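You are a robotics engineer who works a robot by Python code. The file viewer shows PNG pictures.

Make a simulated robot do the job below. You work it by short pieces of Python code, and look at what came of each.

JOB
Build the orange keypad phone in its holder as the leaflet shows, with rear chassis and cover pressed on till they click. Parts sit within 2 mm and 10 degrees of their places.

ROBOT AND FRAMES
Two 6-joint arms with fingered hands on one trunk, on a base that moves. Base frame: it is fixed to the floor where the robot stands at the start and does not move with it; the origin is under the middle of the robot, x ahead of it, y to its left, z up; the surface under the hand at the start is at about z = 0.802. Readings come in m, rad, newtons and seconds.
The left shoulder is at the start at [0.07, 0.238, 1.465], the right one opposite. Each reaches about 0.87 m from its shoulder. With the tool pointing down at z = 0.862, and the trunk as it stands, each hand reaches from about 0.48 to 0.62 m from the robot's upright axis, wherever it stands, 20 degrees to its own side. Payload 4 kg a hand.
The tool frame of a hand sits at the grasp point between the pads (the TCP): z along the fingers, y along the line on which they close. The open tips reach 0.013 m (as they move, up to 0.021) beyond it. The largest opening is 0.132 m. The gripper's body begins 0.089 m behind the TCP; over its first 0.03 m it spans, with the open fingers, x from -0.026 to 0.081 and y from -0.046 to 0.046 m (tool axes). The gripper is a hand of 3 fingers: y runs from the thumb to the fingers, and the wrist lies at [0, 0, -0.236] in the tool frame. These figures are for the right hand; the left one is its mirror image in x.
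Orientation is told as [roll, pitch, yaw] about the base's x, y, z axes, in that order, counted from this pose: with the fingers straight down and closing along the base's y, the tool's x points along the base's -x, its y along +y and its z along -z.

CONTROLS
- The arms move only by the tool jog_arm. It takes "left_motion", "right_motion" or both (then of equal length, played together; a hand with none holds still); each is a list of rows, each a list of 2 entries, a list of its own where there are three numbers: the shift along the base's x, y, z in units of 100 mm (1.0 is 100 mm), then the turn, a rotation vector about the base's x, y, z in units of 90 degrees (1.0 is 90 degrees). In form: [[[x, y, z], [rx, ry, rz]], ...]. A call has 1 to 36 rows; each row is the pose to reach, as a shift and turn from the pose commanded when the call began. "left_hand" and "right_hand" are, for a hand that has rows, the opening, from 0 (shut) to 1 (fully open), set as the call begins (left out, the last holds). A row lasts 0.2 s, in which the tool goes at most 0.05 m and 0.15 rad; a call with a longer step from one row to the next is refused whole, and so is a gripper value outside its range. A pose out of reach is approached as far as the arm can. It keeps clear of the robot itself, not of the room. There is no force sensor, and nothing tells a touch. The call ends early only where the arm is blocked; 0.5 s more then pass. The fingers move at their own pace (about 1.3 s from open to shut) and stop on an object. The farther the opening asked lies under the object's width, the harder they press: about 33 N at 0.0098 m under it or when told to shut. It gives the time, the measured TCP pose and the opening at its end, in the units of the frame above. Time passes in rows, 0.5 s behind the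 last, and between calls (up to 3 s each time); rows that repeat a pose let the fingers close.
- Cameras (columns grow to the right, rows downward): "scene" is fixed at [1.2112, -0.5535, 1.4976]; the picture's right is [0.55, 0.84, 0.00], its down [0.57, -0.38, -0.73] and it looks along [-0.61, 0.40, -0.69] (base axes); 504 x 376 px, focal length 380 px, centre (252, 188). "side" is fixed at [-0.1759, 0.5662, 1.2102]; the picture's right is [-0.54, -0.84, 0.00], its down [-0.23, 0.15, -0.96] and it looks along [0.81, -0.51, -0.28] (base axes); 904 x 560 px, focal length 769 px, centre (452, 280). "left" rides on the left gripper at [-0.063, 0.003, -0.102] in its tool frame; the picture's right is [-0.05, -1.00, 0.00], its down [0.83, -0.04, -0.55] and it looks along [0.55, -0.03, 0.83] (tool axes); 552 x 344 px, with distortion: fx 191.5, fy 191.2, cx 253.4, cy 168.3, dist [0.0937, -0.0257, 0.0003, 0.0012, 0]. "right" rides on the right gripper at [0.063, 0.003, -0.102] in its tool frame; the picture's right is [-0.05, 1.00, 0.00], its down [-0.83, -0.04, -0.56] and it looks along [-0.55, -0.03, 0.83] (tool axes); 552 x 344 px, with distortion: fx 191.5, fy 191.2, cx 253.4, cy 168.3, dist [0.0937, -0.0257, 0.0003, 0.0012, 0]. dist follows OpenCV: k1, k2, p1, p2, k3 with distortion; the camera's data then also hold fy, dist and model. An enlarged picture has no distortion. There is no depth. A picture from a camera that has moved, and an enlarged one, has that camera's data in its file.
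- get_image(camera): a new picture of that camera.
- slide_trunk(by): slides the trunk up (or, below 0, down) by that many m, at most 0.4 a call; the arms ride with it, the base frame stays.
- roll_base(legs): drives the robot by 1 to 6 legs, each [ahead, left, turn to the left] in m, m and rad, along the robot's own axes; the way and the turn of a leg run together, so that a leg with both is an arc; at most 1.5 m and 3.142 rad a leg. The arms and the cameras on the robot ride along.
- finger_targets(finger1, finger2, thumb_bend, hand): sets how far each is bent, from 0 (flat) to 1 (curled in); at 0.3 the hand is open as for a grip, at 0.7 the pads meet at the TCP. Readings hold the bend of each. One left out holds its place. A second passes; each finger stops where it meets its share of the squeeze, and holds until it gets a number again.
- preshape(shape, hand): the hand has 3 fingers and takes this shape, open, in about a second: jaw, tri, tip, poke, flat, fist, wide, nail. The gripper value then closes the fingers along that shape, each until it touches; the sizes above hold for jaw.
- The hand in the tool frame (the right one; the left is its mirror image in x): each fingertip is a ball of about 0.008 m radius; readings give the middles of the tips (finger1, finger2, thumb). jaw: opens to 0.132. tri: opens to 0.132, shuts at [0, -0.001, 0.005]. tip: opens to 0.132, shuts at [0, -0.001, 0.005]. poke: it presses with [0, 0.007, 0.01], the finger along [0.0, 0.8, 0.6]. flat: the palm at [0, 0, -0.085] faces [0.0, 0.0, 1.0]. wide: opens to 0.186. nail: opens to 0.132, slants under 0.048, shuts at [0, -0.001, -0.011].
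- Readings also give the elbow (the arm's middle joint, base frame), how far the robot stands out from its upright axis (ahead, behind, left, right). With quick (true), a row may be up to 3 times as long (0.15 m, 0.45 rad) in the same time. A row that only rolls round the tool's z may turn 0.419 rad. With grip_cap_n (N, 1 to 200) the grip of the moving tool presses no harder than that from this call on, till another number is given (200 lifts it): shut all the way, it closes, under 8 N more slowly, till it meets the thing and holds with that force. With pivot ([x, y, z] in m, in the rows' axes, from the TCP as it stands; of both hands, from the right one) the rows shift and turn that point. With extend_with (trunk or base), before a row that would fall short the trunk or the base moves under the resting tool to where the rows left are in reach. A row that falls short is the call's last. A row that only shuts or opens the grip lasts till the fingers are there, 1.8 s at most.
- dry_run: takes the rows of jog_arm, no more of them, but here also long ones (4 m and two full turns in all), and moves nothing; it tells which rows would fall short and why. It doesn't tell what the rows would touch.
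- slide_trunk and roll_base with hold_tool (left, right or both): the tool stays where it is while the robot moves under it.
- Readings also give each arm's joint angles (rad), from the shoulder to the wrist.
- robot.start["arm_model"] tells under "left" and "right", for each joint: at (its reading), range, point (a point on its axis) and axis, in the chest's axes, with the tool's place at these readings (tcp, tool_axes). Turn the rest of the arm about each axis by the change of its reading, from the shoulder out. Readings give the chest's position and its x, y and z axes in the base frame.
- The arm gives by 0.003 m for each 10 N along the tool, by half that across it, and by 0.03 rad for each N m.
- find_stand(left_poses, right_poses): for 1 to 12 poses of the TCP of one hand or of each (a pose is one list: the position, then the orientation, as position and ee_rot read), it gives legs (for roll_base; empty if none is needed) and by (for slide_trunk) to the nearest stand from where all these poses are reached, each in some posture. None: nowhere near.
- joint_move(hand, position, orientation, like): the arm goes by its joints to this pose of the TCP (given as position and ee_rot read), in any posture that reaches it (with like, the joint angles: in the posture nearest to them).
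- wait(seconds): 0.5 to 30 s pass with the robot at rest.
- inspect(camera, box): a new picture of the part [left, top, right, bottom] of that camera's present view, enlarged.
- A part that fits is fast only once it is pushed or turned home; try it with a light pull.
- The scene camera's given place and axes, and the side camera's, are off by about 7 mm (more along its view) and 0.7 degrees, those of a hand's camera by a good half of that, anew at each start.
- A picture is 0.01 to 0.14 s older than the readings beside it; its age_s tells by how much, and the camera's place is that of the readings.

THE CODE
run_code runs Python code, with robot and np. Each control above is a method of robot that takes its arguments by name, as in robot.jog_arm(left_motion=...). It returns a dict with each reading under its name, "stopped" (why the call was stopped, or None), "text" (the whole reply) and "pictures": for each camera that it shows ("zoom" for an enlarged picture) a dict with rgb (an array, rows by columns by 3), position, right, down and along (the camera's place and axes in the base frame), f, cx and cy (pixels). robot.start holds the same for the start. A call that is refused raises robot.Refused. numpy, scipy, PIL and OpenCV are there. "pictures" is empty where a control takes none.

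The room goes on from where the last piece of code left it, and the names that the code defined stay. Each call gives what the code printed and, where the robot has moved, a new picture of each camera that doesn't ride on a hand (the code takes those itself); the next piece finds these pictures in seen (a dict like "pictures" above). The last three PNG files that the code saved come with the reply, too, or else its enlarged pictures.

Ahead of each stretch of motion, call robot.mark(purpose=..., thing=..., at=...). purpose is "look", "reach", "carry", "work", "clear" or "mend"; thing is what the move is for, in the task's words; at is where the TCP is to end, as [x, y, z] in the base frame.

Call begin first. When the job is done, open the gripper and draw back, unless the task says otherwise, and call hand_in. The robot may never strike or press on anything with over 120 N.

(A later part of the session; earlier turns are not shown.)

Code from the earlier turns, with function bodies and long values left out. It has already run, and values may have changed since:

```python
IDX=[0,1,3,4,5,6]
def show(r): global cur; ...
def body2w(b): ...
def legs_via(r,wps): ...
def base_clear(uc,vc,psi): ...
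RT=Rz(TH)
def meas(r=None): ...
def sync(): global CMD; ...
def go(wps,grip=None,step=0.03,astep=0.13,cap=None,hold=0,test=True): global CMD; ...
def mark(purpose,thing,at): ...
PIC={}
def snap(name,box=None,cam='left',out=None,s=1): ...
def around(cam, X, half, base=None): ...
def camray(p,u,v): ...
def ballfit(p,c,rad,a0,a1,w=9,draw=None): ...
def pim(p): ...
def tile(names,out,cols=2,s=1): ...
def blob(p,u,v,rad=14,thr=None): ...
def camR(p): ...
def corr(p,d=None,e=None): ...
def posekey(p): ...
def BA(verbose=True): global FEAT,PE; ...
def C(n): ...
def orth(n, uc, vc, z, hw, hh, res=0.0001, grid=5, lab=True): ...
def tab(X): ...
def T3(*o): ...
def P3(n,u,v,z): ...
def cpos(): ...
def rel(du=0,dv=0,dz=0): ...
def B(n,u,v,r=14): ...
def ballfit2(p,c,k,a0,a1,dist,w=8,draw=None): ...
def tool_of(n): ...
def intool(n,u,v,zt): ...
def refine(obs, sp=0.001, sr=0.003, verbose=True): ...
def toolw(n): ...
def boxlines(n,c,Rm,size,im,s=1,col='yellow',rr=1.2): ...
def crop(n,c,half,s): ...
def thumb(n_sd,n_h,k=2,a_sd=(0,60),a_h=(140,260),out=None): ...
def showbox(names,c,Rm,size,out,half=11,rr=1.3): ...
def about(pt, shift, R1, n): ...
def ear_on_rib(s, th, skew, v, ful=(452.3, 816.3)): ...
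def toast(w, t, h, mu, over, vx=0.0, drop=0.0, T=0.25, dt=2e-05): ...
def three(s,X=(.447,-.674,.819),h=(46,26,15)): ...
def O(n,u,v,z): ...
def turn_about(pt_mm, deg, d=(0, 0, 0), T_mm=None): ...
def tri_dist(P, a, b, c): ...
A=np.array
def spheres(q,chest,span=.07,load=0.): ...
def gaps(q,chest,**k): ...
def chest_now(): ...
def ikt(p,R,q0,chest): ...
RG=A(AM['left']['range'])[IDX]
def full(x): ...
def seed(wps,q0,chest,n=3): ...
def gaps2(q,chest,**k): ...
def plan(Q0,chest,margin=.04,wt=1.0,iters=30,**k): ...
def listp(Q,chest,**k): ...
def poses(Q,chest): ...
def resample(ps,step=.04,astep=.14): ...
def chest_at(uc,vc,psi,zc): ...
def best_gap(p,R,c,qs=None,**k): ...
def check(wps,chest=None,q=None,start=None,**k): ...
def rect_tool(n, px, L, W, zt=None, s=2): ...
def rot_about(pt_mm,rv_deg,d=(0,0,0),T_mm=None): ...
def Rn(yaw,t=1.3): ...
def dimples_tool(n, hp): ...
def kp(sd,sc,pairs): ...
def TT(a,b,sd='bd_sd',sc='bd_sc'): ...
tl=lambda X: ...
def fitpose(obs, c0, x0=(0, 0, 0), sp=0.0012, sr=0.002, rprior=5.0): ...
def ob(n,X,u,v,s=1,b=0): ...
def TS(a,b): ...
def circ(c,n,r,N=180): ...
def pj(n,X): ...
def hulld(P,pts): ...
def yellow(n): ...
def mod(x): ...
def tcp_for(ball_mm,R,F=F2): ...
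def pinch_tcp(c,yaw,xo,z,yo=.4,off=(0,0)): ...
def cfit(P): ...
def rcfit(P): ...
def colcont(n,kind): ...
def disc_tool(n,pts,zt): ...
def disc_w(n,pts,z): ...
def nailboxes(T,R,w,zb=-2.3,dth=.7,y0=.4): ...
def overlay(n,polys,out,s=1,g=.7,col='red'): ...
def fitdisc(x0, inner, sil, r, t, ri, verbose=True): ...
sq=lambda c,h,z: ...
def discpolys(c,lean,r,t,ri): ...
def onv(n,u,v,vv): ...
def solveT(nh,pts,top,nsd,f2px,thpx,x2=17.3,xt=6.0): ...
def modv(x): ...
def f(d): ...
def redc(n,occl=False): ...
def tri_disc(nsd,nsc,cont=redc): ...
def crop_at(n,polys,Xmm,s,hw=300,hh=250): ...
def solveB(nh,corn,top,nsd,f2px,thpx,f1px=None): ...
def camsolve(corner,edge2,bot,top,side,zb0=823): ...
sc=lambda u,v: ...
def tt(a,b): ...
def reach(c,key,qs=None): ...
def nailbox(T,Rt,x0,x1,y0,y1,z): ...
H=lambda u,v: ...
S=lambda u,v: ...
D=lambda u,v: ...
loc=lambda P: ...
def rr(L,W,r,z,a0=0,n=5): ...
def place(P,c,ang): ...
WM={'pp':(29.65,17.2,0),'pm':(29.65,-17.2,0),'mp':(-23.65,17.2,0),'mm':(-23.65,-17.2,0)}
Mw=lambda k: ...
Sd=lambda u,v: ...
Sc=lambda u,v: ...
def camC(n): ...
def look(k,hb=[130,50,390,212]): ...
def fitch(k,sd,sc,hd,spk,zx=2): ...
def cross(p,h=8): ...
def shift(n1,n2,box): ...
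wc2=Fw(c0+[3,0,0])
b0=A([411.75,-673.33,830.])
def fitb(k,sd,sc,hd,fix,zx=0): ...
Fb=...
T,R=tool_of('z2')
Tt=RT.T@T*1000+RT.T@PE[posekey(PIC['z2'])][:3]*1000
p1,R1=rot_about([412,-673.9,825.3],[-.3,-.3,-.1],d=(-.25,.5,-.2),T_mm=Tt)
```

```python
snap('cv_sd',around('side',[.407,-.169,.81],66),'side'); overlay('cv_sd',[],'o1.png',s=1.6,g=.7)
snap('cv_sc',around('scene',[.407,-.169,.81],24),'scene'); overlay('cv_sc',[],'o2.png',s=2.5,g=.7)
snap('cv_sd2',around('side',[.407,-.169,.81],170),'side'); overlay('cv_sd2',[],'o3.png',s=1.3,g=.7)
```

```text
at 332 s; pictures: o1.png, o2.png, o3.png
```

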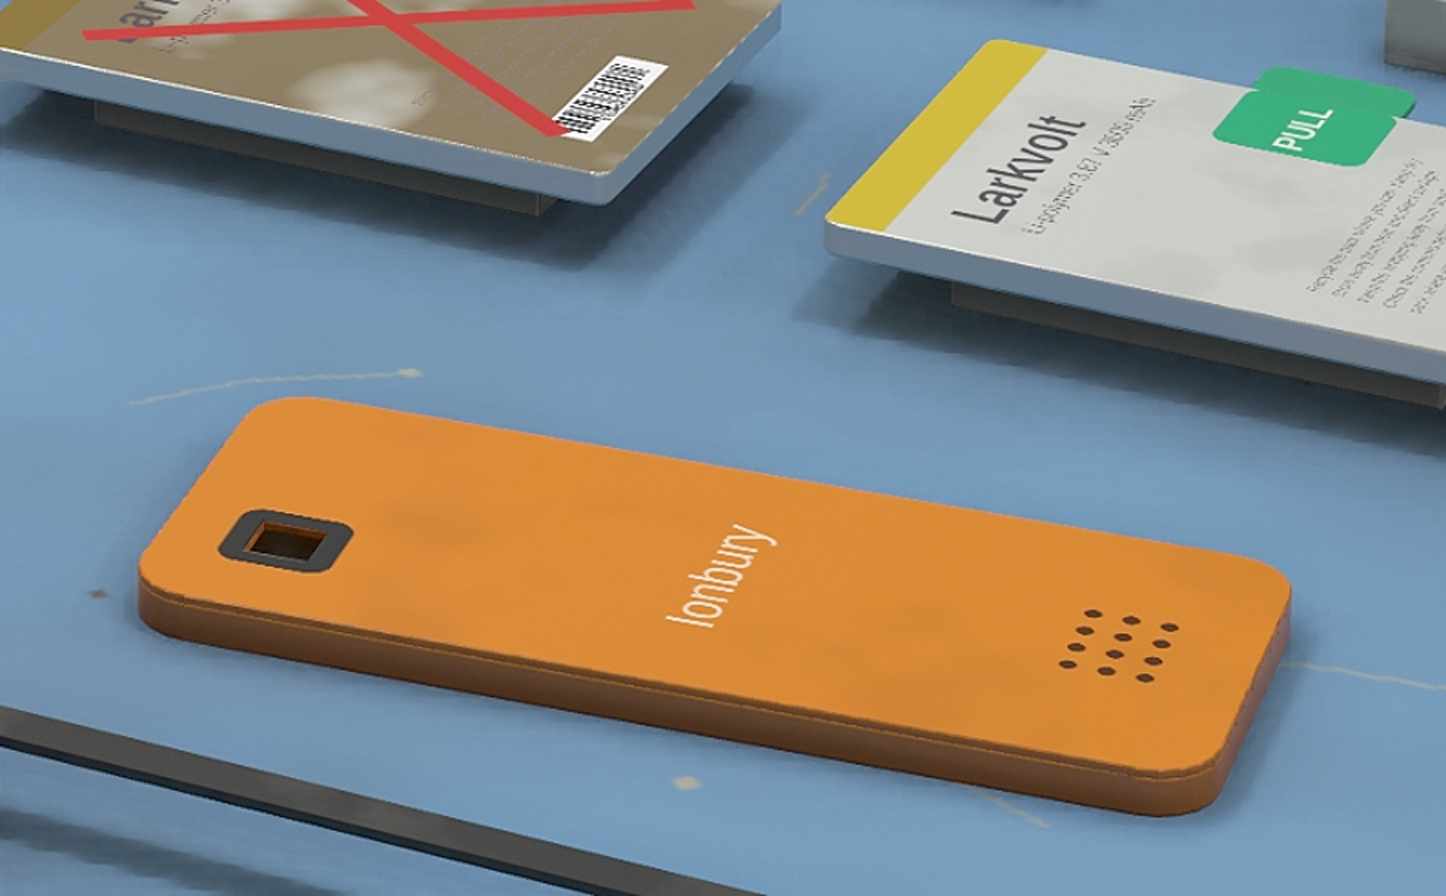

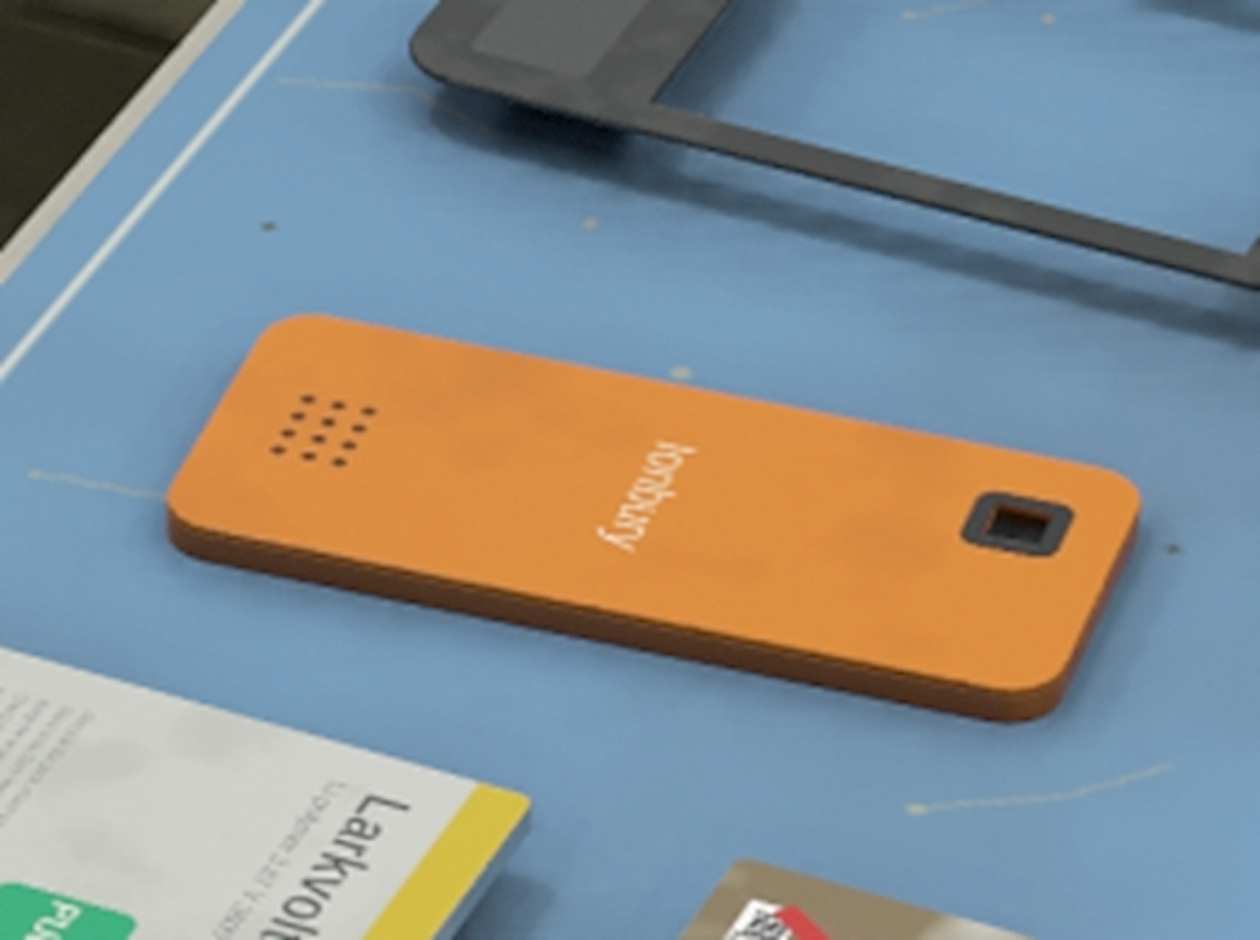

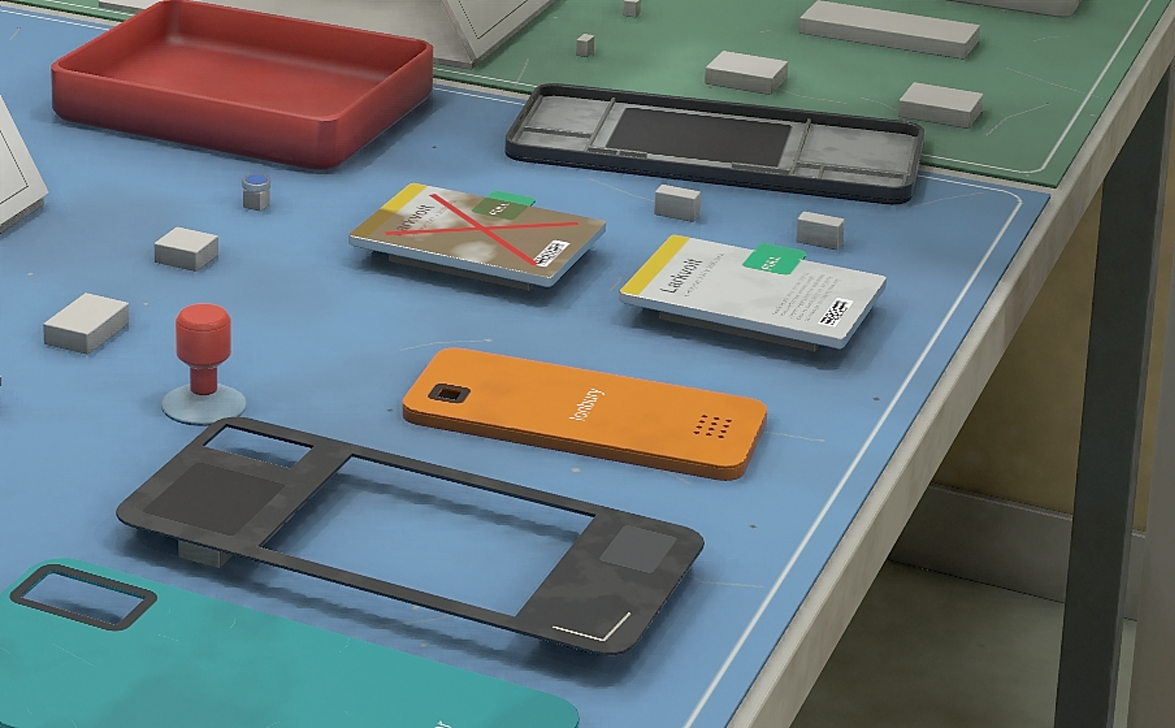

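```python
S=lambda u,v:('cv_sc',u/2.5,v/2.5)
D=lambda u,v:('cv_sd',u/1.6,v/1.6)
pts=[T3(S(*a),D(*b)) for a,b in [((308,399),(1145,678)),((277,450),(1170,627)),((369,411),(1068,664)),((339,462),(1093,614)),((1050,511),(247,550)),((1036,543),(263,521)),((985,533),(328,532)),((997,503),(310,562))]]
for p in pts: print(p)
sp=np.mean([p[0] for p in pts[:4]],0); cm=np.mean([p[0] for p in pts[4:]],0)
d=cm-sp; cang=np.degrees(np.arctan2(d[1],d[0])-np.arctan2(8.95,83.9)); print(sp,cm,np.linalg.norm(d),cang)
ztop=sp[2]; cvc=place([[40.9,0,0]],sp,cang)[0]; print('cover centre',cvc)
pol=[place(rr(112,47,7,0),cvc,cang),place(rr(112,47,7,-5.2),cvc,cang)]
overlay('cv_sd',pol,'o1.png',s=1.6,g=.7); overlay('cv_sc',pol,'o2.png',s=2.5,g=.7)
D2=lambda u,v:('cv_sd2',u/1.3,v/1.3)
print('frame inner corners',T3(S(653,103),D2(596,515)),T3(S(1247,254),D2(351,456)))
print('frame outer edge',[P3('cv_sc',u/2.5,v/2.5,z) for z in (.8095,) for u,v in [(650,130),(950,211),(1255,288)]])
print('battery corner',T3(S(530,797),D(826,218)),P3('cv_sc',0,651/2.5,.8135))
```

```text
(array([ 355.73, -166.32,  806.04]), array([0.02, 0.02]))
(array([ 356.81, -177.78,  806.06]), array([0.02, 0.02]))
(array([ 363.5 , -165.55,  806.08]), array([0.04, 0.04]))
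(array([ 364.62, -176.9 ,  806.06]), array([0.01, 0.01]))
(array([ 446.16, -150.32,  806.26]), array([0.06, 0.06]))
(array([ 447.16, -157.07,  806.23]), array([0.23, 0.23]))
(array([ 440.58, -157.85,  806.19]), array([0.11, 0.11]))
(array([ 439.62, -151.21,  806.04]), array([0.03, 0.03]))
[ 360.165  -171.6375  806.06  ] [ 443.38   -154.1125  806.18  ] 85.04043890996803 5.80367021341908
cover centre [ 400.8554 -167.5017  806.06  ]
frame inner corners (array([370.89, -94.88, 810.73]), array([0.17, 0.17])) (array([450.31, -94.72, 810.47]), array([0.09, 0.09]))
frame outer edge [array([372.41, -98.89, 809.5 ]), array([413.17, -99.97, 809.5 ]), array([453.28, -99.95, 809.5 ])]
battery corner (array([ 415.88, -238.21,  813.4 ]), array([0.05, 0.05])) [ 348.64 -238.54  813.5 ]
at 332 s; pictures: o1.png, o2.png
```

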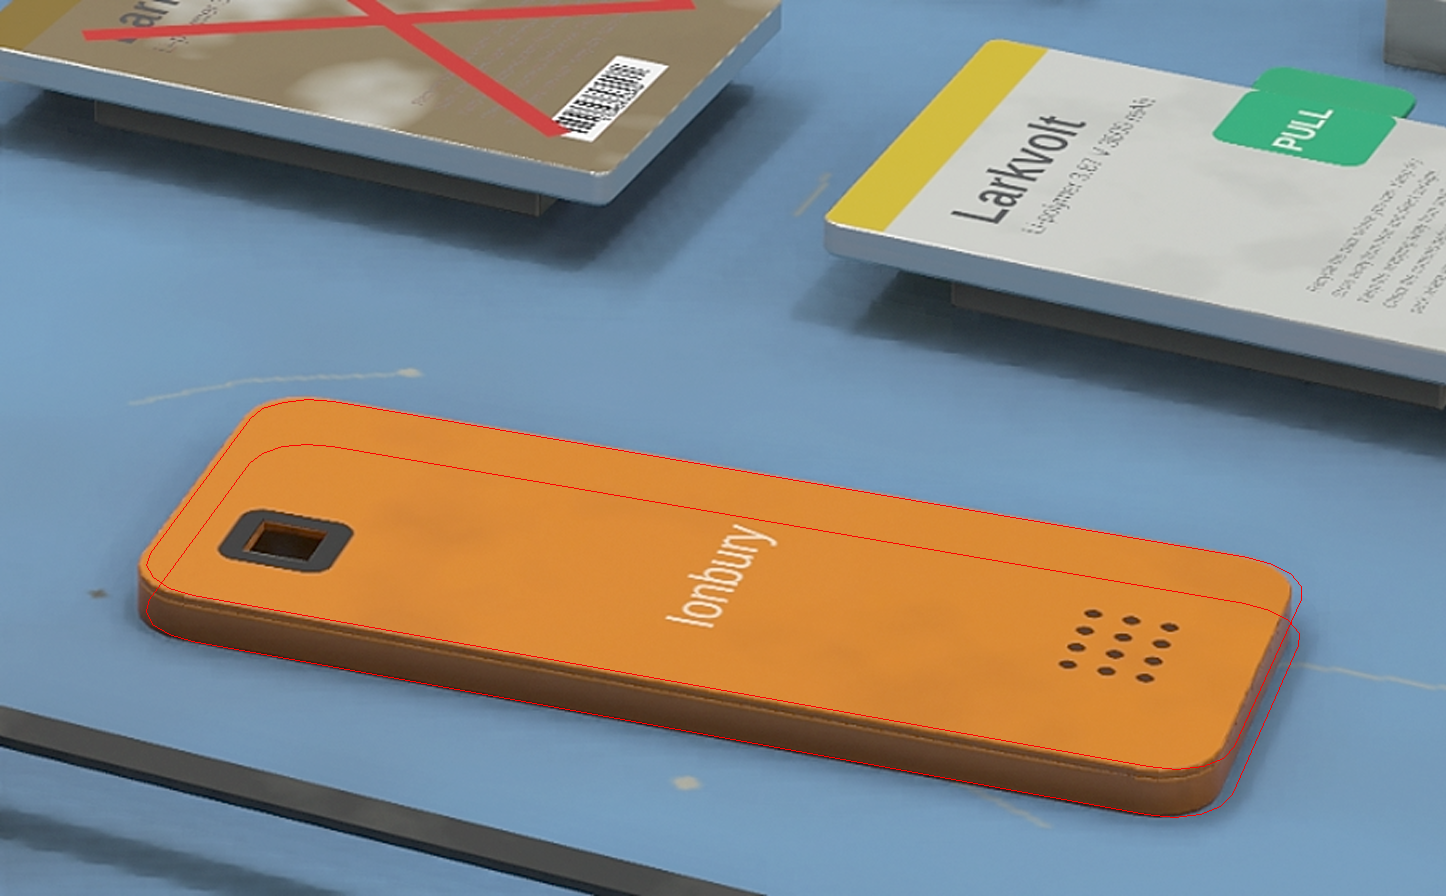

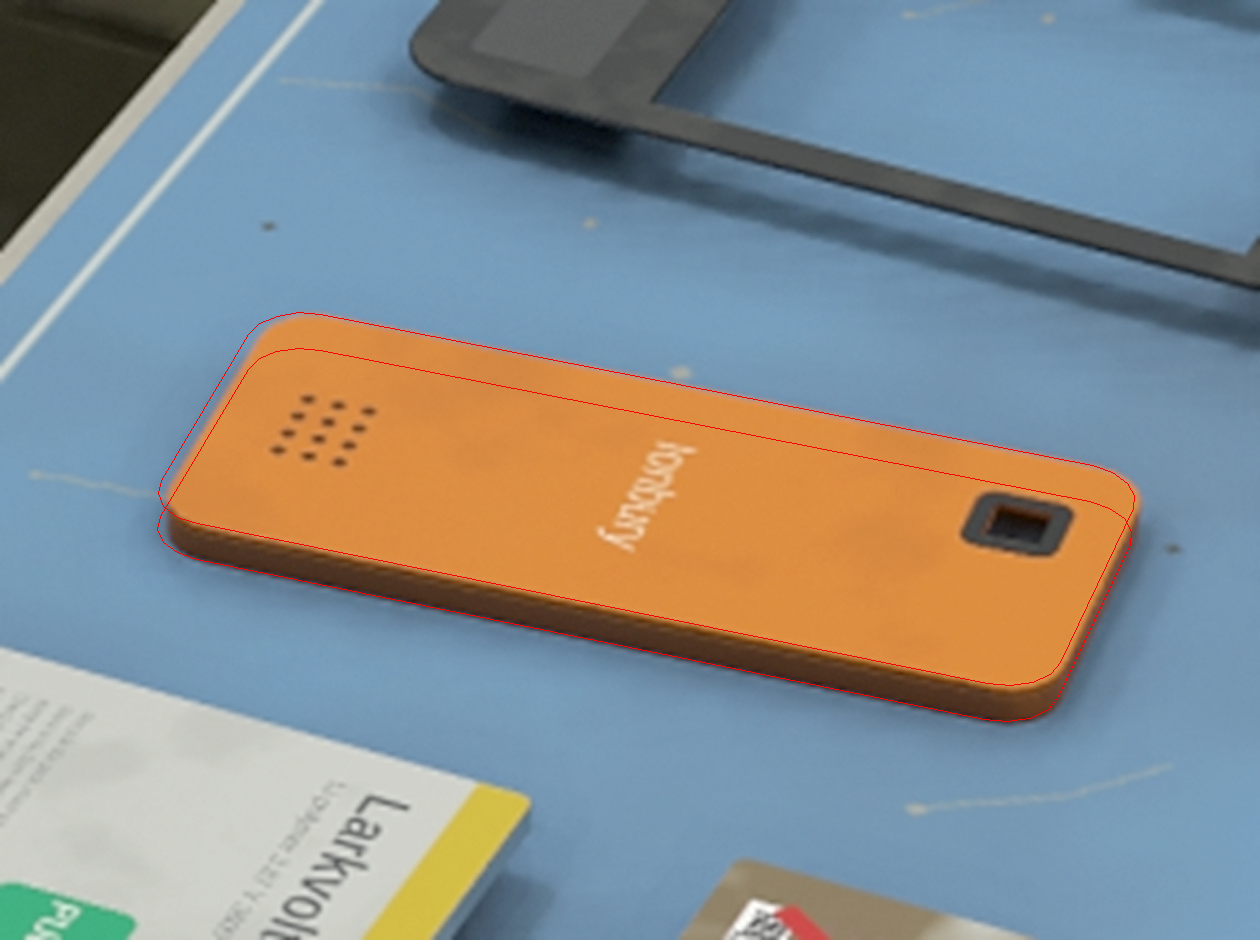

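```python
cvc=A([401.7,-167.45,806.05]); Rv=Rn(cang-180,.7)
tg={'c':(A([.4017,-.1675,.7995]),Rv),'cU':(A([.4017,-.1675,.825]),Rv),'cM':(A([.405,-.25,.85]),Rv),'h':(A([.409,-.6733,.812]),Rn(-180,.7)),'hU':(A([.409,-.6733,.85]),Rn(-180,.7))}
def marg(ch):
    out={}
    for k,(p,R) in tg.items():
        best=-1
        for q0 in ([-.9,.2,0,1.7,.2,-.8,0.],[.4,-.05,0,.9,0,-1.3,-.2]):
            q,e=ikt(p,R,A(q0),ch)
            if e<2e-4:
                m=np.minimum(q[IDX]-RG[:,0],RG[:,1]-q[IDX]); m[2]=min(m[2],q[3]-.3); best=max(best,m.min()); break
        out[k]=round(float(best),2)
    return out
rows_=[]
for psi in (-75,-70,-65,-60,-55):
    for uc in (.05,.07,.09):
        for vc in (-.17,-.19,-.21):
            bcl=base_clear(uc,vc,psi)
            if bcl[0]<.025: continue
            m=marg(chest_at(uc,vc,psi,1.475)); rows_.append((min(m.values()),uc,vc,psi,np.round(bcl,3).tolist(),m))
rows_.sort(key=lambda x:-x[0])
for x in rows_[:14]: print(x)
print(len(rows_))
```

```text
(0.13, 0.07, -0.21, -75, [0.043, 0.147], {'c': 0.19, 'cU': 0.13, 'cM': 0.29, 'h': 0.16, 'hU': 0.35})
(0.07, 0.05, -0.21, -75, [0.062, 0.167], {'c': 0.2, 'cU': 0.14, 'cM': 0.3, 'h': 0.07, 'hU': 0.38})
(-1.0, 0.05, -0.17, -75, [0.052, 0.167], {'c': 0.29, 'cU': 0.23, 'cM': 0.41, 'h': -1.0, 'hU': -1.0})
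(-1.0, 0.05, -0.19, -75, [0.057, 0.167], {'c': 0.25, 'cU': 0.18, 'cM': 0.35, 'h': -1.0, 'hU': 0.28})
(-1.0, 0.07, -0.17, -75, [0.032, 0.147], {'c': 0.28, 'cU': 0.22, 'cM': 0.4, 'h': -1.0, 'hU': -0.07})
(-1.0, 0.07, -0.19, -75, [0.038, 0.147], {'c': 0.24, 'cU': 0.18, 'cM': 0.34, 'h': -1.0, 'hU': 0.33})
(-1.0, 0.05, -0.17, -70, [0.051, 0.175], {'c': 0.36, 'cU': 0.31, 'cM': 0.5, 'h': -1.0, 'hU': -1.0})
(-1.0, 0.05, -0.19, -70, [0.058, 0.175], {'c': 0.32, 'cU': 0.26, 'cM': 0.44, 'h': -1.0, 'hU': -1.0})
(-1.0, 0.05, -0.21, -70, [0.065, 0.175], {'c': 0.27, 'cU': 0.21, 'cM': 0.38, 'h': -1.0, 'hU': 0.26})
(-1.0, 0.07, -0.17, -70, [0.033, 0.155], {'c': 0.35, 'cU': 0.3, 'cM': 0.48, 'h': -1.0, 'hU': -1.0})
(-1.0, 0.07, -0.19, -70, [0.039, 0.155], {'c': 0.3, 'cU': 0.25, 'cM': 0.42, 'h': -1.0, 'hU': -1.0})
(-1.0, 0.07, -0.21, -70, [0.046, 0.155], {'c': 0.26, 'cU': 0.2, 'cM': 0.37, 'h': -1.0, 'hU': 0.27})
(-1.0, 0.09, -0.21, -70, [0.027, 0.135], {'c': 0.24, 'cU': 0.19, 'cM': 0.35, 'h': -1.0, 'hU': 0.24})
(-1.0, 0.05, -0.17, -65, [0.049, 0.183], {'c': 0.44, 'cU': 0.39, 'cM': 0.58, 'h': -1.0, 'hU': -1.0})
27
at 332 s; pictures: none, as the robot has not moved
```

```python
rows_=[]
for psi in (-76,-73,-70,-67,-64):
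    for uc in (.06,.075,.09):
        for vc in (-.215,-.225,-.235,-.25):
            bcl=base_clear(uc,vc,psi)
            if bcl[0]<.028: continue
            m=marg(chest_at(uc,vc,psi,1.475)); rows_.append((min(m.values()),uc,vc,psi,np.round(bcl,3).tolist(),m))
rows_.sort(key=lambda x:-x[0])
for x in rows_[:10]: print(x)
```

```text
(0.15, 0.06, -0.235, -70, [0.064, 0.165], {'c': 0.21, 'cU': 0.15, 'cM': 0.3, 'h': 0.18, 'hU': 0.29})
(0.15, 0.06, -0.25, -67, [0.059, 0.17], {'c': 0.22, 'cU': 0.15, 'cM': 0.31, 'h': 0.21, 'hU': 0.25})
(0.14, 0.075, -0.235, -70, [0.05, 0.15], {'c': 0.2, 'cU': 0.14, 'cM': 0.29, 'h': 0.22, 'hU': 0.27})
(0.14, 0.075, -0.25, -67, [0.045, 0.155], {'c': 0.21, 'cU': 0.14, 'cM': 0.3, 'h': 0.24, 'hU': 0.23})
(0.13, 0.06, -0.225, -73, [0.058, 0.16], {'c': 0.19, 'cU': 0.13, 'cM': 0.28, 'h': 0.22, 'hU': 0.34})
(0.13, 0.09, -0.235, -70, [0.036, 0.135], {'c': 0.19, 'cU': 0.13, 'cM': 0.28, 'h': 0.25, 'hU': 0.24})
(0.13, 0.09, -0.25, -67, [0.031, 0.14], {'c': 0.2, 'cU': 0.13, 'cM': 0.29, 'h': 0.22, 'hU': 0.2})
(0.12, 0.075, -0.225, -73, [0.044, 0.145], {'c': 0.18, 'cU': 0.12, 'cM': 0.28, 'h': 0.26, 'hU': 0.31})
(0.11, 0.06, -0.215, -76, [0.053, 0.156], {'c': 0.17, 'cU': 0.11, 'cM': 0.26, 'h': 0.26, 'hU': 0.38})
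(0.11, 0.075, -0.215, -73, [0.041, 0.145], {'c': 0.2, 'cU': 0.14, 'cM': 0.3, 'h': 0.11, 'hU': 0.31})
at 332 s; pictures: none, as the robot has not moved
```

```python
legs,tr=legs_via(cur,[(.093,-.37,-86),(.07,-.236,-70)]); print(np.round(legs,3), min(base_clear(*t)[0] for t in tr), min(base_clear(*t)[1] for t in tr))
mark('reach','cover',[.4017,-.1675,.80])
r=robot.roll_base(legs=legs); show(r); sync(); print(r['stopped'])
print(marg(chest_now()))
```

```text
[[-0.112 -0.046  0.066]
 [-0.136  0.005  0.279]] 0.03000504278571984 0.05757802161106906
t 335.0 stopped None | base uv [ 0.0716 -0.2375] psi -69.85 chest [ 0.0706 -0.2387  1.4763]
 L uv [ 0.3879 -0.3264  0.8406] rpy [   2.1772    1.9481 -160.2603] w 0.0325 q [-0.674, 0.087, 0.0, 1.913, 0.033, -1.201, 0.037]
 tips [[-0.0124, 0.0237, -0.0115], [0.0126, 0.0248, -0.0102], [-0.0001, -0.0261, -0.0113]] [0.65, 0.65, 0.49] nail
None
{'c': 0.2, 'cU': 0.14, 'cM': 0.29, 'h': 0.24, 'hU': 0.28}
at 335 s; pictures: scene, side
```

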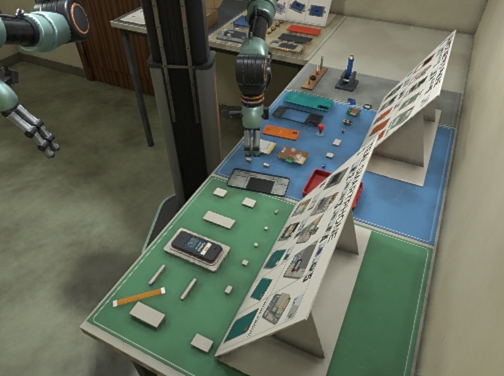

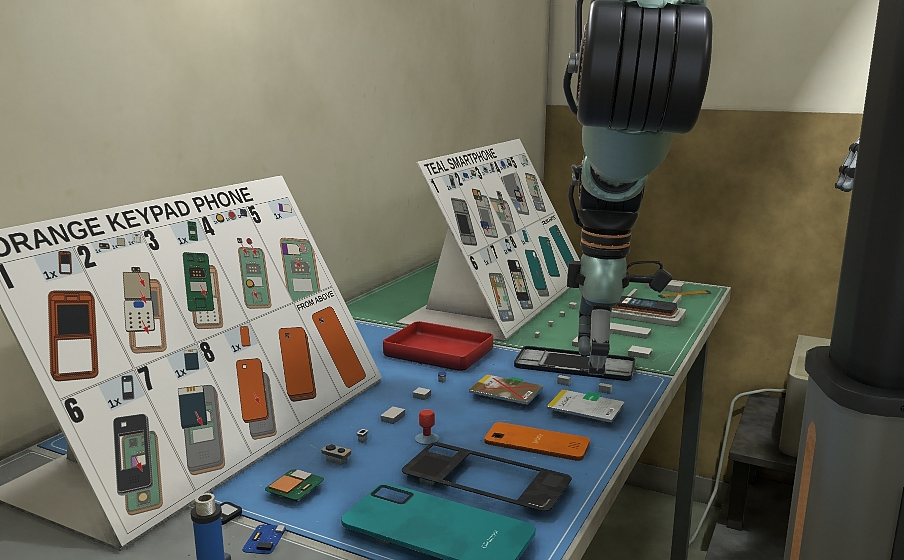

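```python
hov=A([.4017,-.1672,.811])
wps=[(A([.398,-.215,.832]),Rn(-171,.7)),(A([.4017,-.169,.824]),Rv),(hov,Rv)]
check(wps,span=.075)
go(wps,grip=.355,step=.035,cap=5,hold=1)
BVS=around('side',[.402,-.168,.81],66); BVC=around('scene',[.402,-.168,.81],24)
def lookv(k):
    snap(k,[130,50,390,212],'left',k+'.png',2); snap(k+'sd',BVS,'side'); snap(k+'sc',BVC,'scene')
    overlay(k+'sd',[],'o2.png',s=1.6,g=.7); overlay(k+'sc',[],'o1.png',s=2.5,g=.7)
lookv('g1')
```

```text
leaf 0.161 (array([ 0.389, -0.312,  0.84 ]), np.int64(34)) wall 0.442 (array([ 0.402, -0.167,  0.811]), np.int64(19)) end q [-0.98  0.37  0.    1.8   0.28 -0.8  -0.14]
t 336.8 stopped None | base uv [ 0.0716 -0.2376] psi -69.85 chest [ 0.0711 -0.2372  1.476 ]
 L uv [ 0.4017 -0.1672  0.8101] rpy [   0.7448   -0.0573 -173.954 ] w 0.0486 q [-0.986, 0.361, 0.0, 1.805, 0.278, -0.794, -0.133]
 tips [[-0.0119, 0.0311, -0.0113], [0.0126, 0.0319, -0.0105], [-0.0001, -0.0332, -0.0121]] [0.59, 0.59, 0.42] nail
 cmd-meas mm [-0.0416 -0.015   0.9   ] rows 8
at 337 s; pictures: scene, side, g1.png, o2.png, o1.png
```

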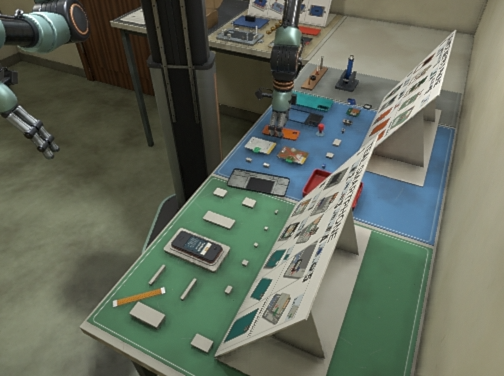

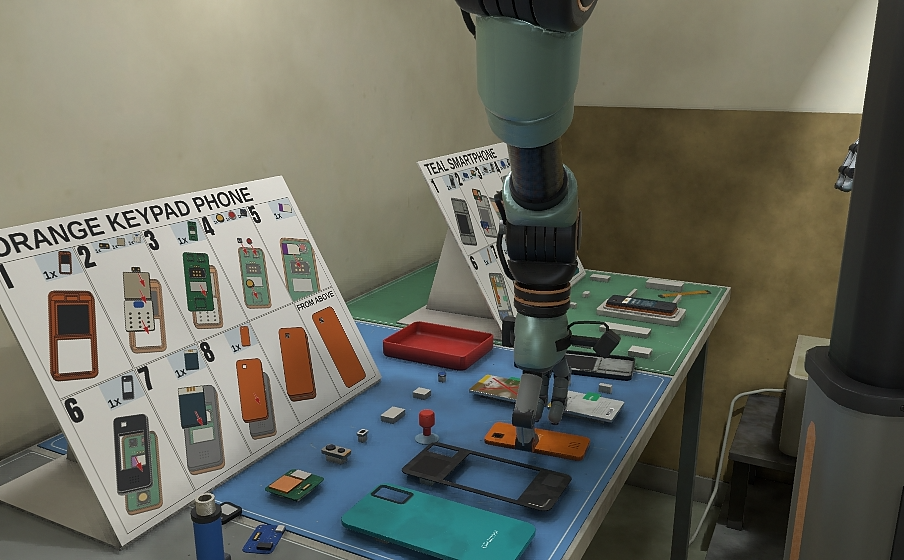

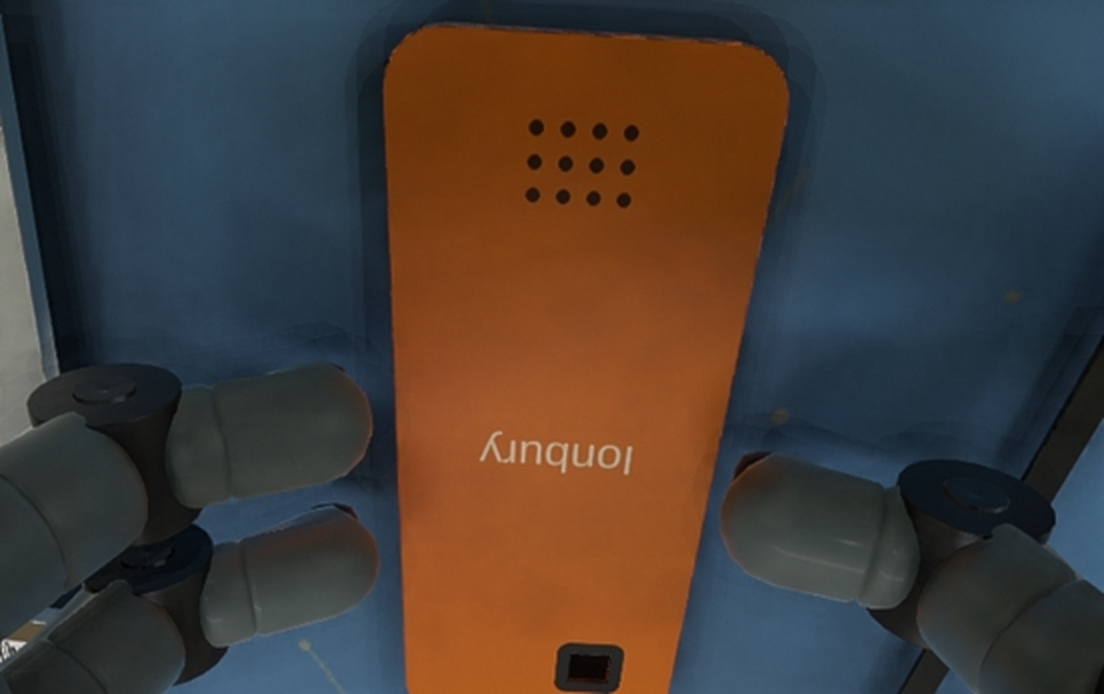

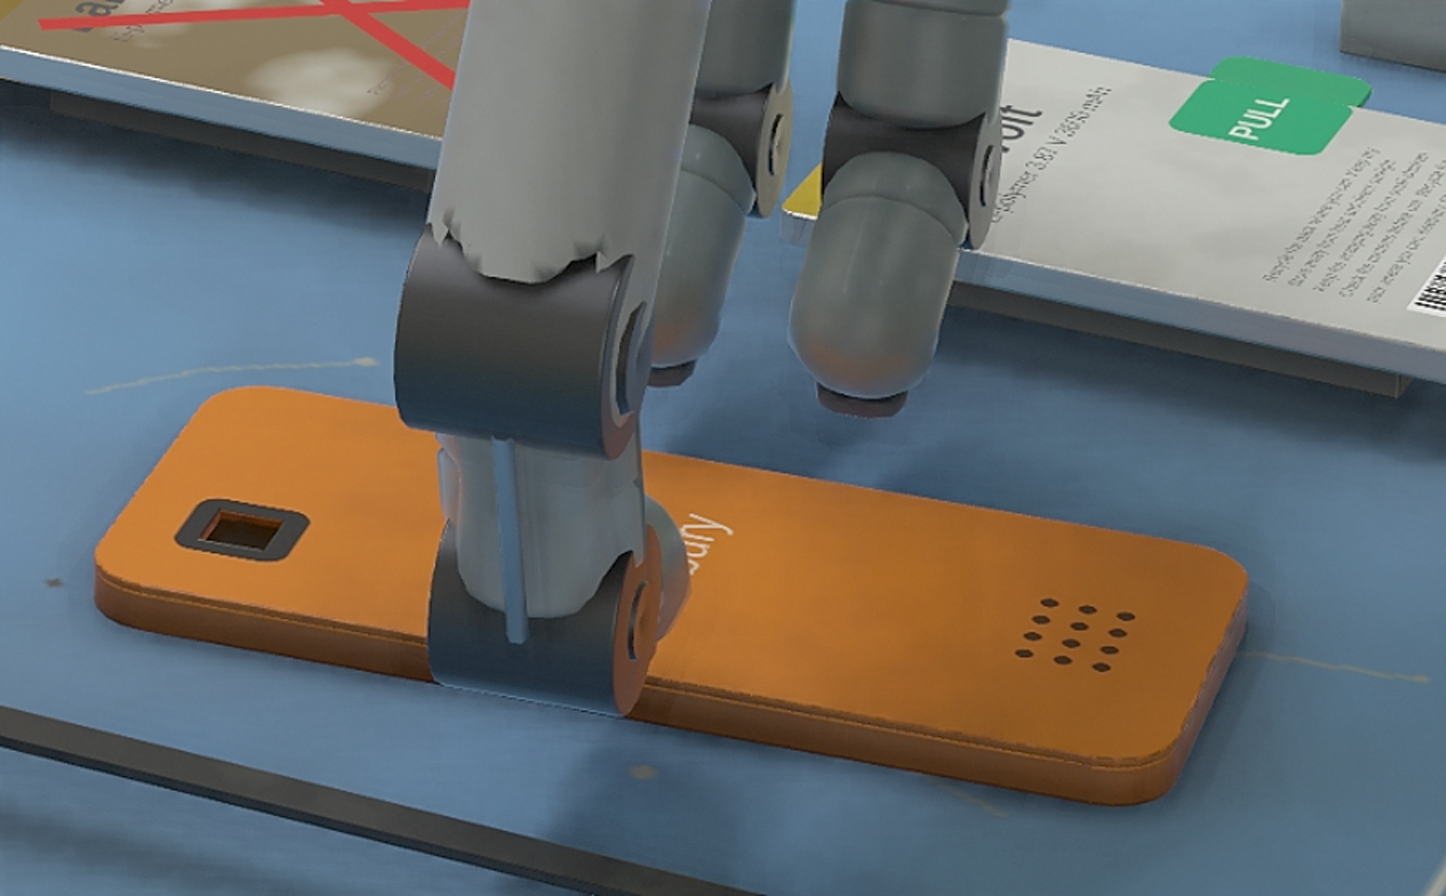

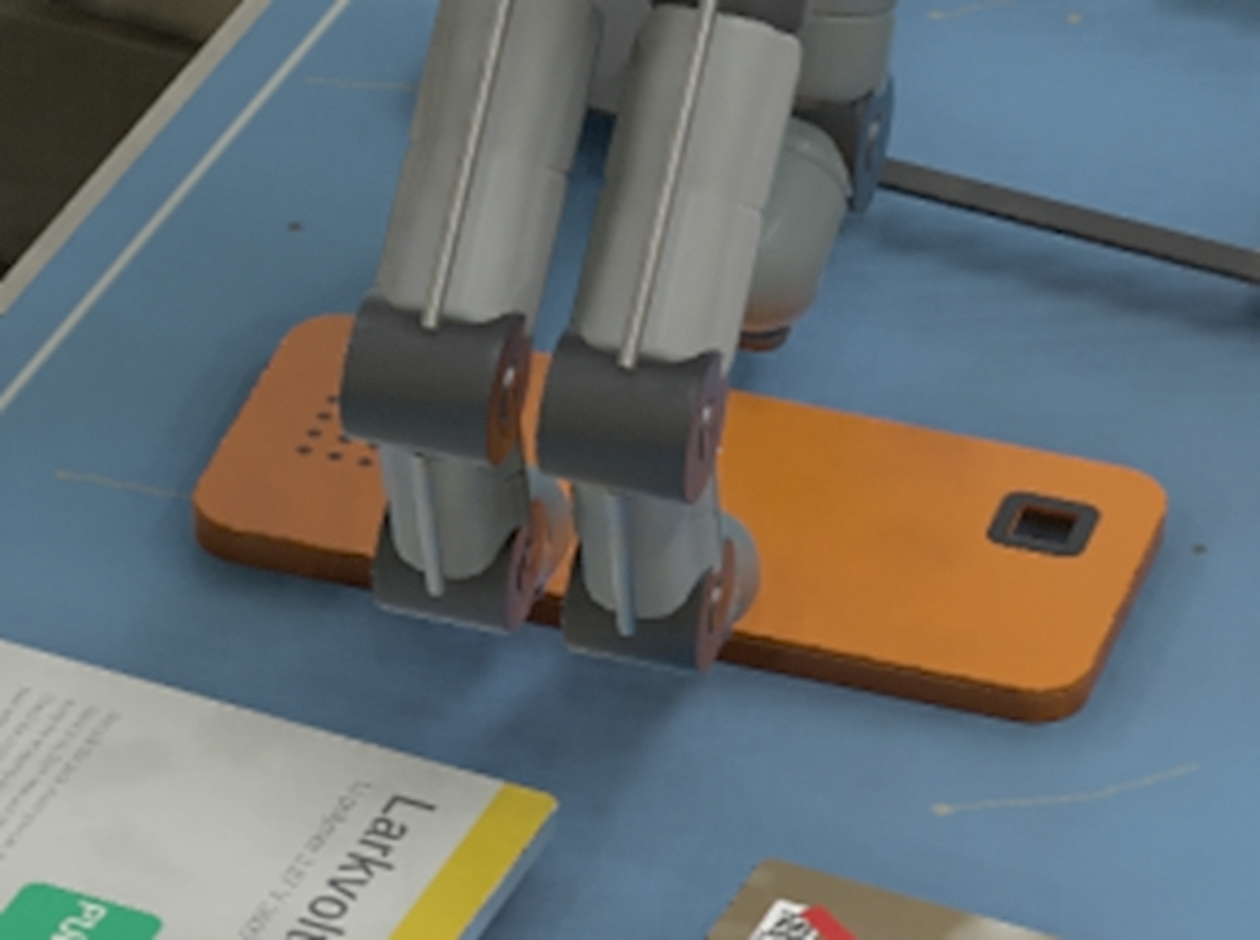

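```python
print(cur() if callable(cur) else cur)
```

```text
{'stopped': None, 'text': "time: 336.8\nleft_position: [0.4309, 0.0606, 0.8101]\nleft_ee_rot: [0.013, -0.001, -2.502]\nleft_width: 0.0486\nleft_shape: nail\nleft_bend: [0.59, 0.59, 0.42]\nleft_fingertips: [[-0.0119, 0.0311, -0.0113], [0.0126, 0.0319, -0.0105], [-0.0001, -0.0332, -0.0121]]\nleft_joint angles: [-0.986, 0.361, 0.0, 1.805, 0.278, -0.794, -0.133]\nleft_elbow: [0.2792, 0.2066, 1.2833]\nright_position: [0.4345, -0.6187, 1.0392]\nright_ee_rot: [0.0, 0.002, -0.687]\nright_width: 0.1321\nright_shape: jaw\nright_bend: [0.3, 0.3, 0.3]\nright_fingertips: [[0.0115, 0.0735, 0.0044], [-0.012, 0.0743, 0.0057], [-0.0001, -0.0756, 0.0037]]\nright_joint angles: [0.26, -0.166, 0.0, 1.717, -0.175, -1.976, -1.597]\nright_elbow: [0.2047, -0.4257, 1.1789]\nleft joints allow a turn about the tool's z of: [2.793, -3.142]\ntrunk travel left (down, up): [-0.922, 0.018]\nrobot x, y, heading: [0.1826, -0.1681, -0.685]\nstands out: [0.522, 0.267, 0.414, 0.3]\nchest position: [0.1819, -0.168, 1.476]\nchest axes: [[0.7729, -0.6346, -0.0009], [0.6346, 0.7729, -0.0005], [0.001, -0.0002, 1.0]]", 'time': 336.8, 'left_position': [0.4309, 0.0606, 0.8101], 'left_ee_rot': [0.013, -0.001, -2.502], 'left_width': 0.0486, 'left_shape': 'nail', 'left_bend': [0.59, 0.59, 0.42], 'left_fingertips': [[-0.0119, 0.0311, -0.0113], [0.0126, 0.0319, -0.0105], [-0.0001, -0.0332, -0.0121]], 'left_joint angles': [-0.986, 0.361, 0.0, 1.805, 0.278, -0.794, -0.133], 'left_elbow': [0.2792, 0.2066, 1.2833], 'right_position': [0.4345, -0.6187, 1.0392], 'right_ee_rot': [0.0, 0.002, -0.687], 'right_width': 0.1321, 'right_shape': 'jaw', 'right_bend': [0.3, 0.3, 0.3], 'right_fingertips': [[0.0115, 0.0735, 0.0044], [-0.012, 0.0743, 0.0057], [-0.0001, -0.0756, 0.0037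]], 'right_joint angles': [0.26, -0.166, 0.0, 1.717, -0.175, -1.976, -1.597], 'right_elbow': [0.2047, -0.4257, 1.1789], "left joints allow a turn about the tool's z of": [2.793, -3.142], 'trunk travel left (down, up)': [-0.922, 0.018], 'robot x, y, heading': [0.1826, -0.1681, -0.685], 'stands out': [0.522, 0.267, 0.414, 0.3], 'chest position': [0.1819, -0.168, 1.476], 'chest axes': [[0.7729, -0.6346, -0.0009], [0.6346, 0.7729, -0.0005], [0.001, -0.0002, 1.0]], 'pictures': {}}
at 337 s; pictures: none, as the robot has not moved
```

View /tmp/g1.png

```text
The path /tmp/g1.png does not exist. Please provide a valid path.
```

```python
import os; print(os.getcwd())
overlay('g1',[],'a.png',s=2,g=.8); overlay('g1sd',[],'o2.png',s=1.6,g=.7); overlay('g1sc',[],'o1.png',s=2.5,g=.7)
print(cpos(),Rv)
```

```text
/workdir/runs/start0
[ 0.4017 -0.1672  0.811 ] [[ 0.8049  0.5934  0.0073]
 [ 0.5935 -0.8048 -0.0098]
 [ 0.      0.0122 -0.9999]]
at 337 s; pictures: a.png, o2.png, o1.png
```

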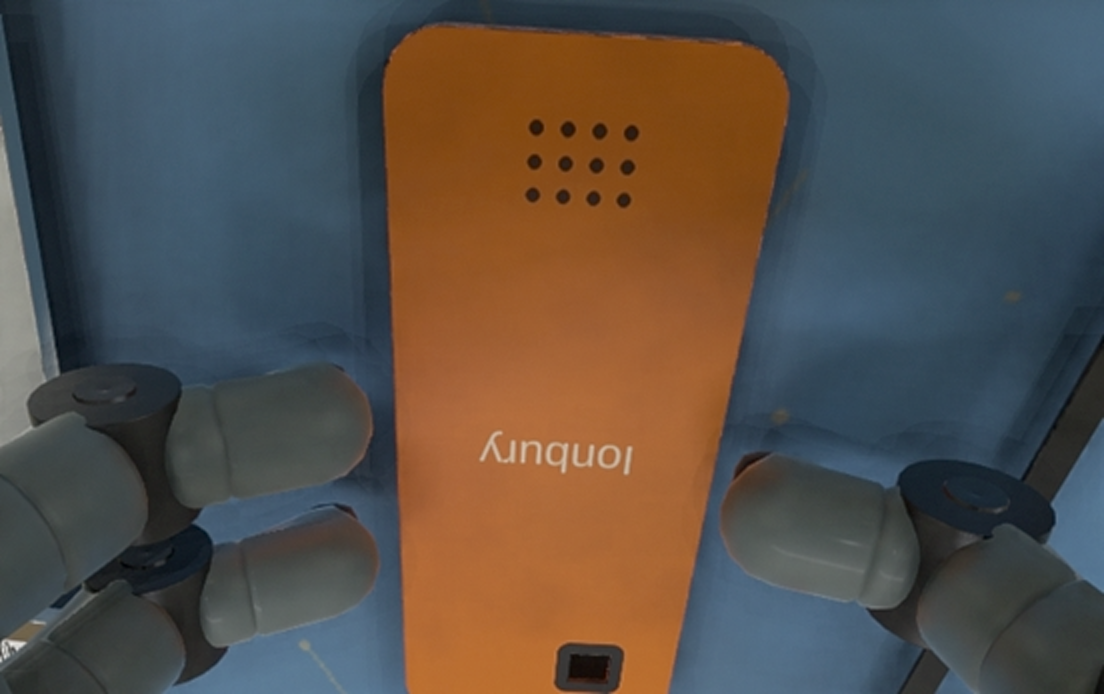

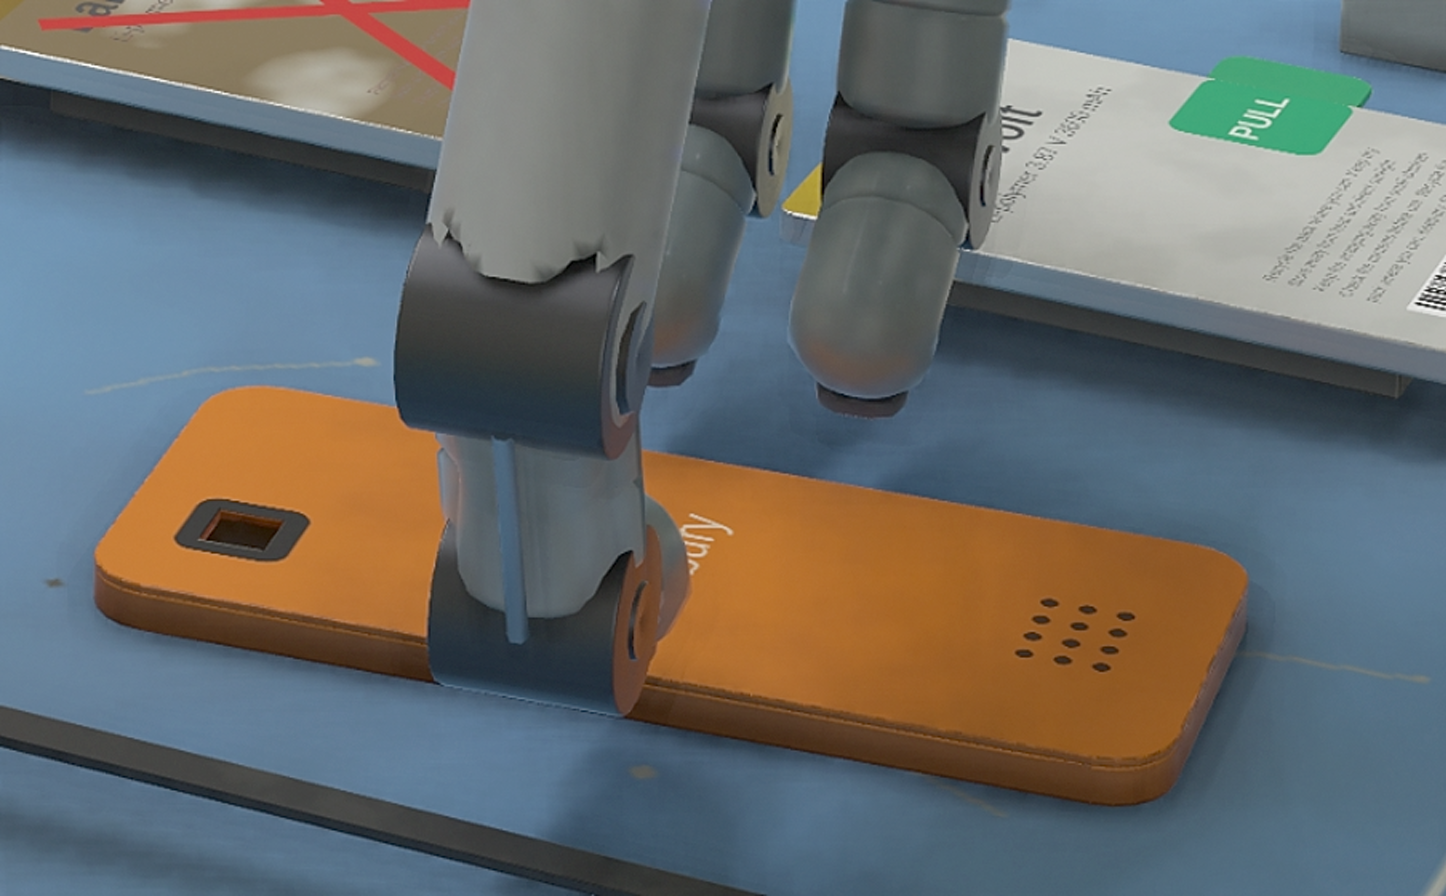

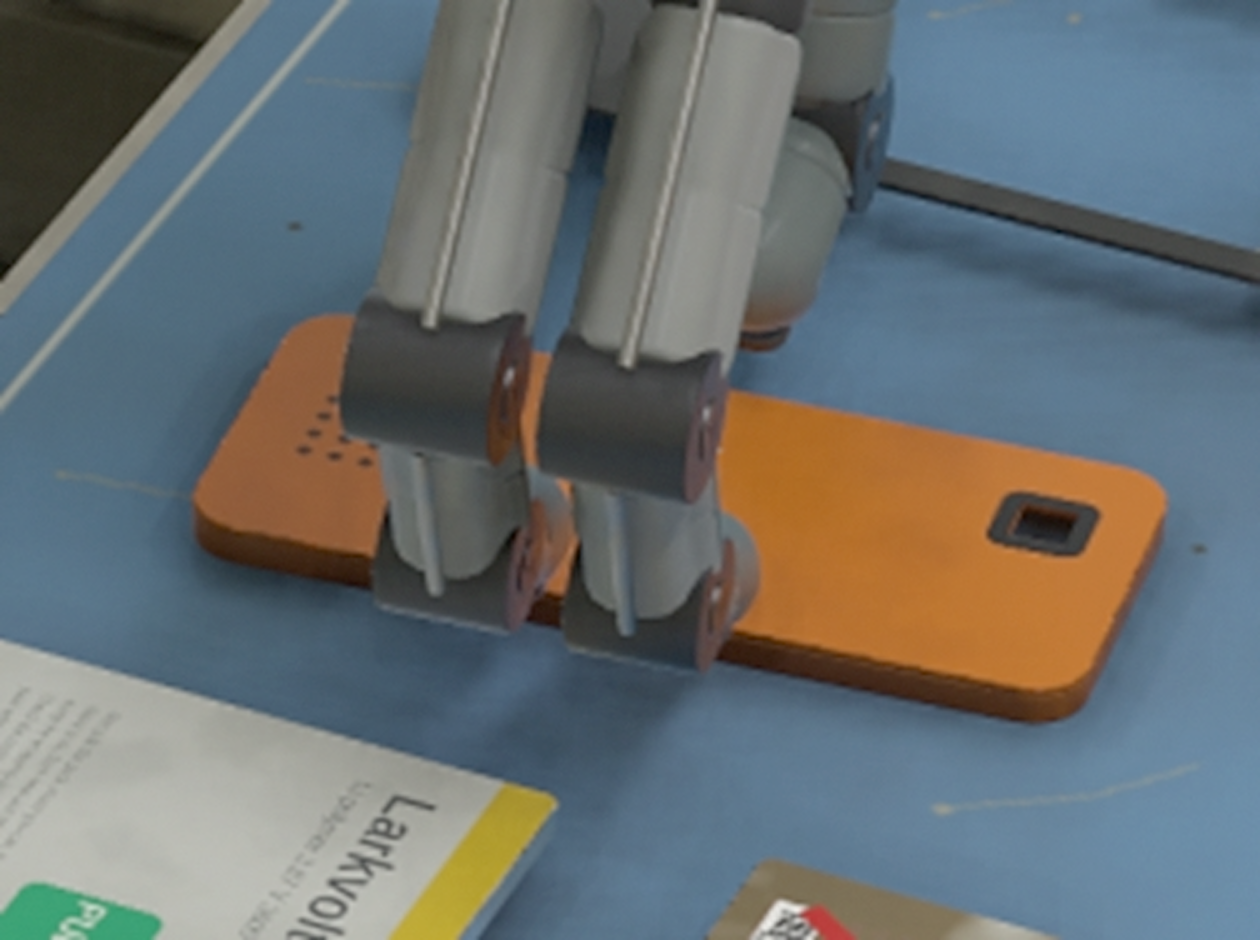

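```python
CH=[(355.73,-166.32,806.05),(356.81,-177.78,806.05),(363.5,-165.55,806.05),(364.62,-176.9,806.05),(443.4,-154.1,806.05)]
px=[(631,133),(536,127),(624,200),(532,195),(589,667)]
refine([('g1',X,u/2,v/2) for X,(u,v) in zip(CH,px)])
def toolxyz(n,X):
    p=corr(PIC[n]); T,R=tool_of(n)
    # point as seen in the tool frame
    c=C(n); Mc=camR(c); q=Mc.T@(RT@(A(X,float)/1000)-c['position'])
    Mp=camR(p); Xw=p['position']+Mp@q
    return R.T@(Xw-T)*1000
cv3=A([401.7,-167.45,806.05])
for P in [(0,0,0),(0,23.6,0),(0,-23.6,0),(40,0,0),(-40,0,0)]:
    print(P,toolxyz('g1',place([P],cv3,5.8)[0]).round(2))
for zt in [4,5,6]:
    print(zt,[intool('g1',u/2,v/2,zt).round(1) for u,v in [(397,430),(727,430),(589,667),(580,163)]])
```

```text
pose fix [-0.11 -2.5  -1.13] [-0.01  0.02  0.04] res [-0.1  0.2 -0.3 -0.1 -0.4  0.1  0.2 -0.2 -0.1 -0.5]
(0, 0, 0) [ 0.25 -1.31  3.99]
(0, 23.6, 0) [  0.4  -24.91   3.73]
(0, -23.6, 0) [ 0.1  22.29  4.25]
(40, 0, 0) [40.25 -1.06  3.98]
(-40, 0, 0) [-39.75  -1.56   3.99]
4 [array([-3.2, 22.4,  4. ]), array([ -5.6, -26.2,   4. ]), array([ 43.5, -10.2,   4. ]), array([-41.7,  -1.5,   4. ])]
5 [array([-2.7, 22.5,  5. ]), array([ -5.1, -26.5,   5. ]), array([ 44.5, -10.3,   5. ]), array([-41.5,  -1.6,   5. ])]
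6 [array([-2.1, 22.7,  6. ]), array([ -4.6, -26.8,   6. ]), array([ 45.5, -10.5,   6. ]), array([-41.3,  -1.7,   6. ])]
at 337 s; pictures: none, as the robot has not moved
```

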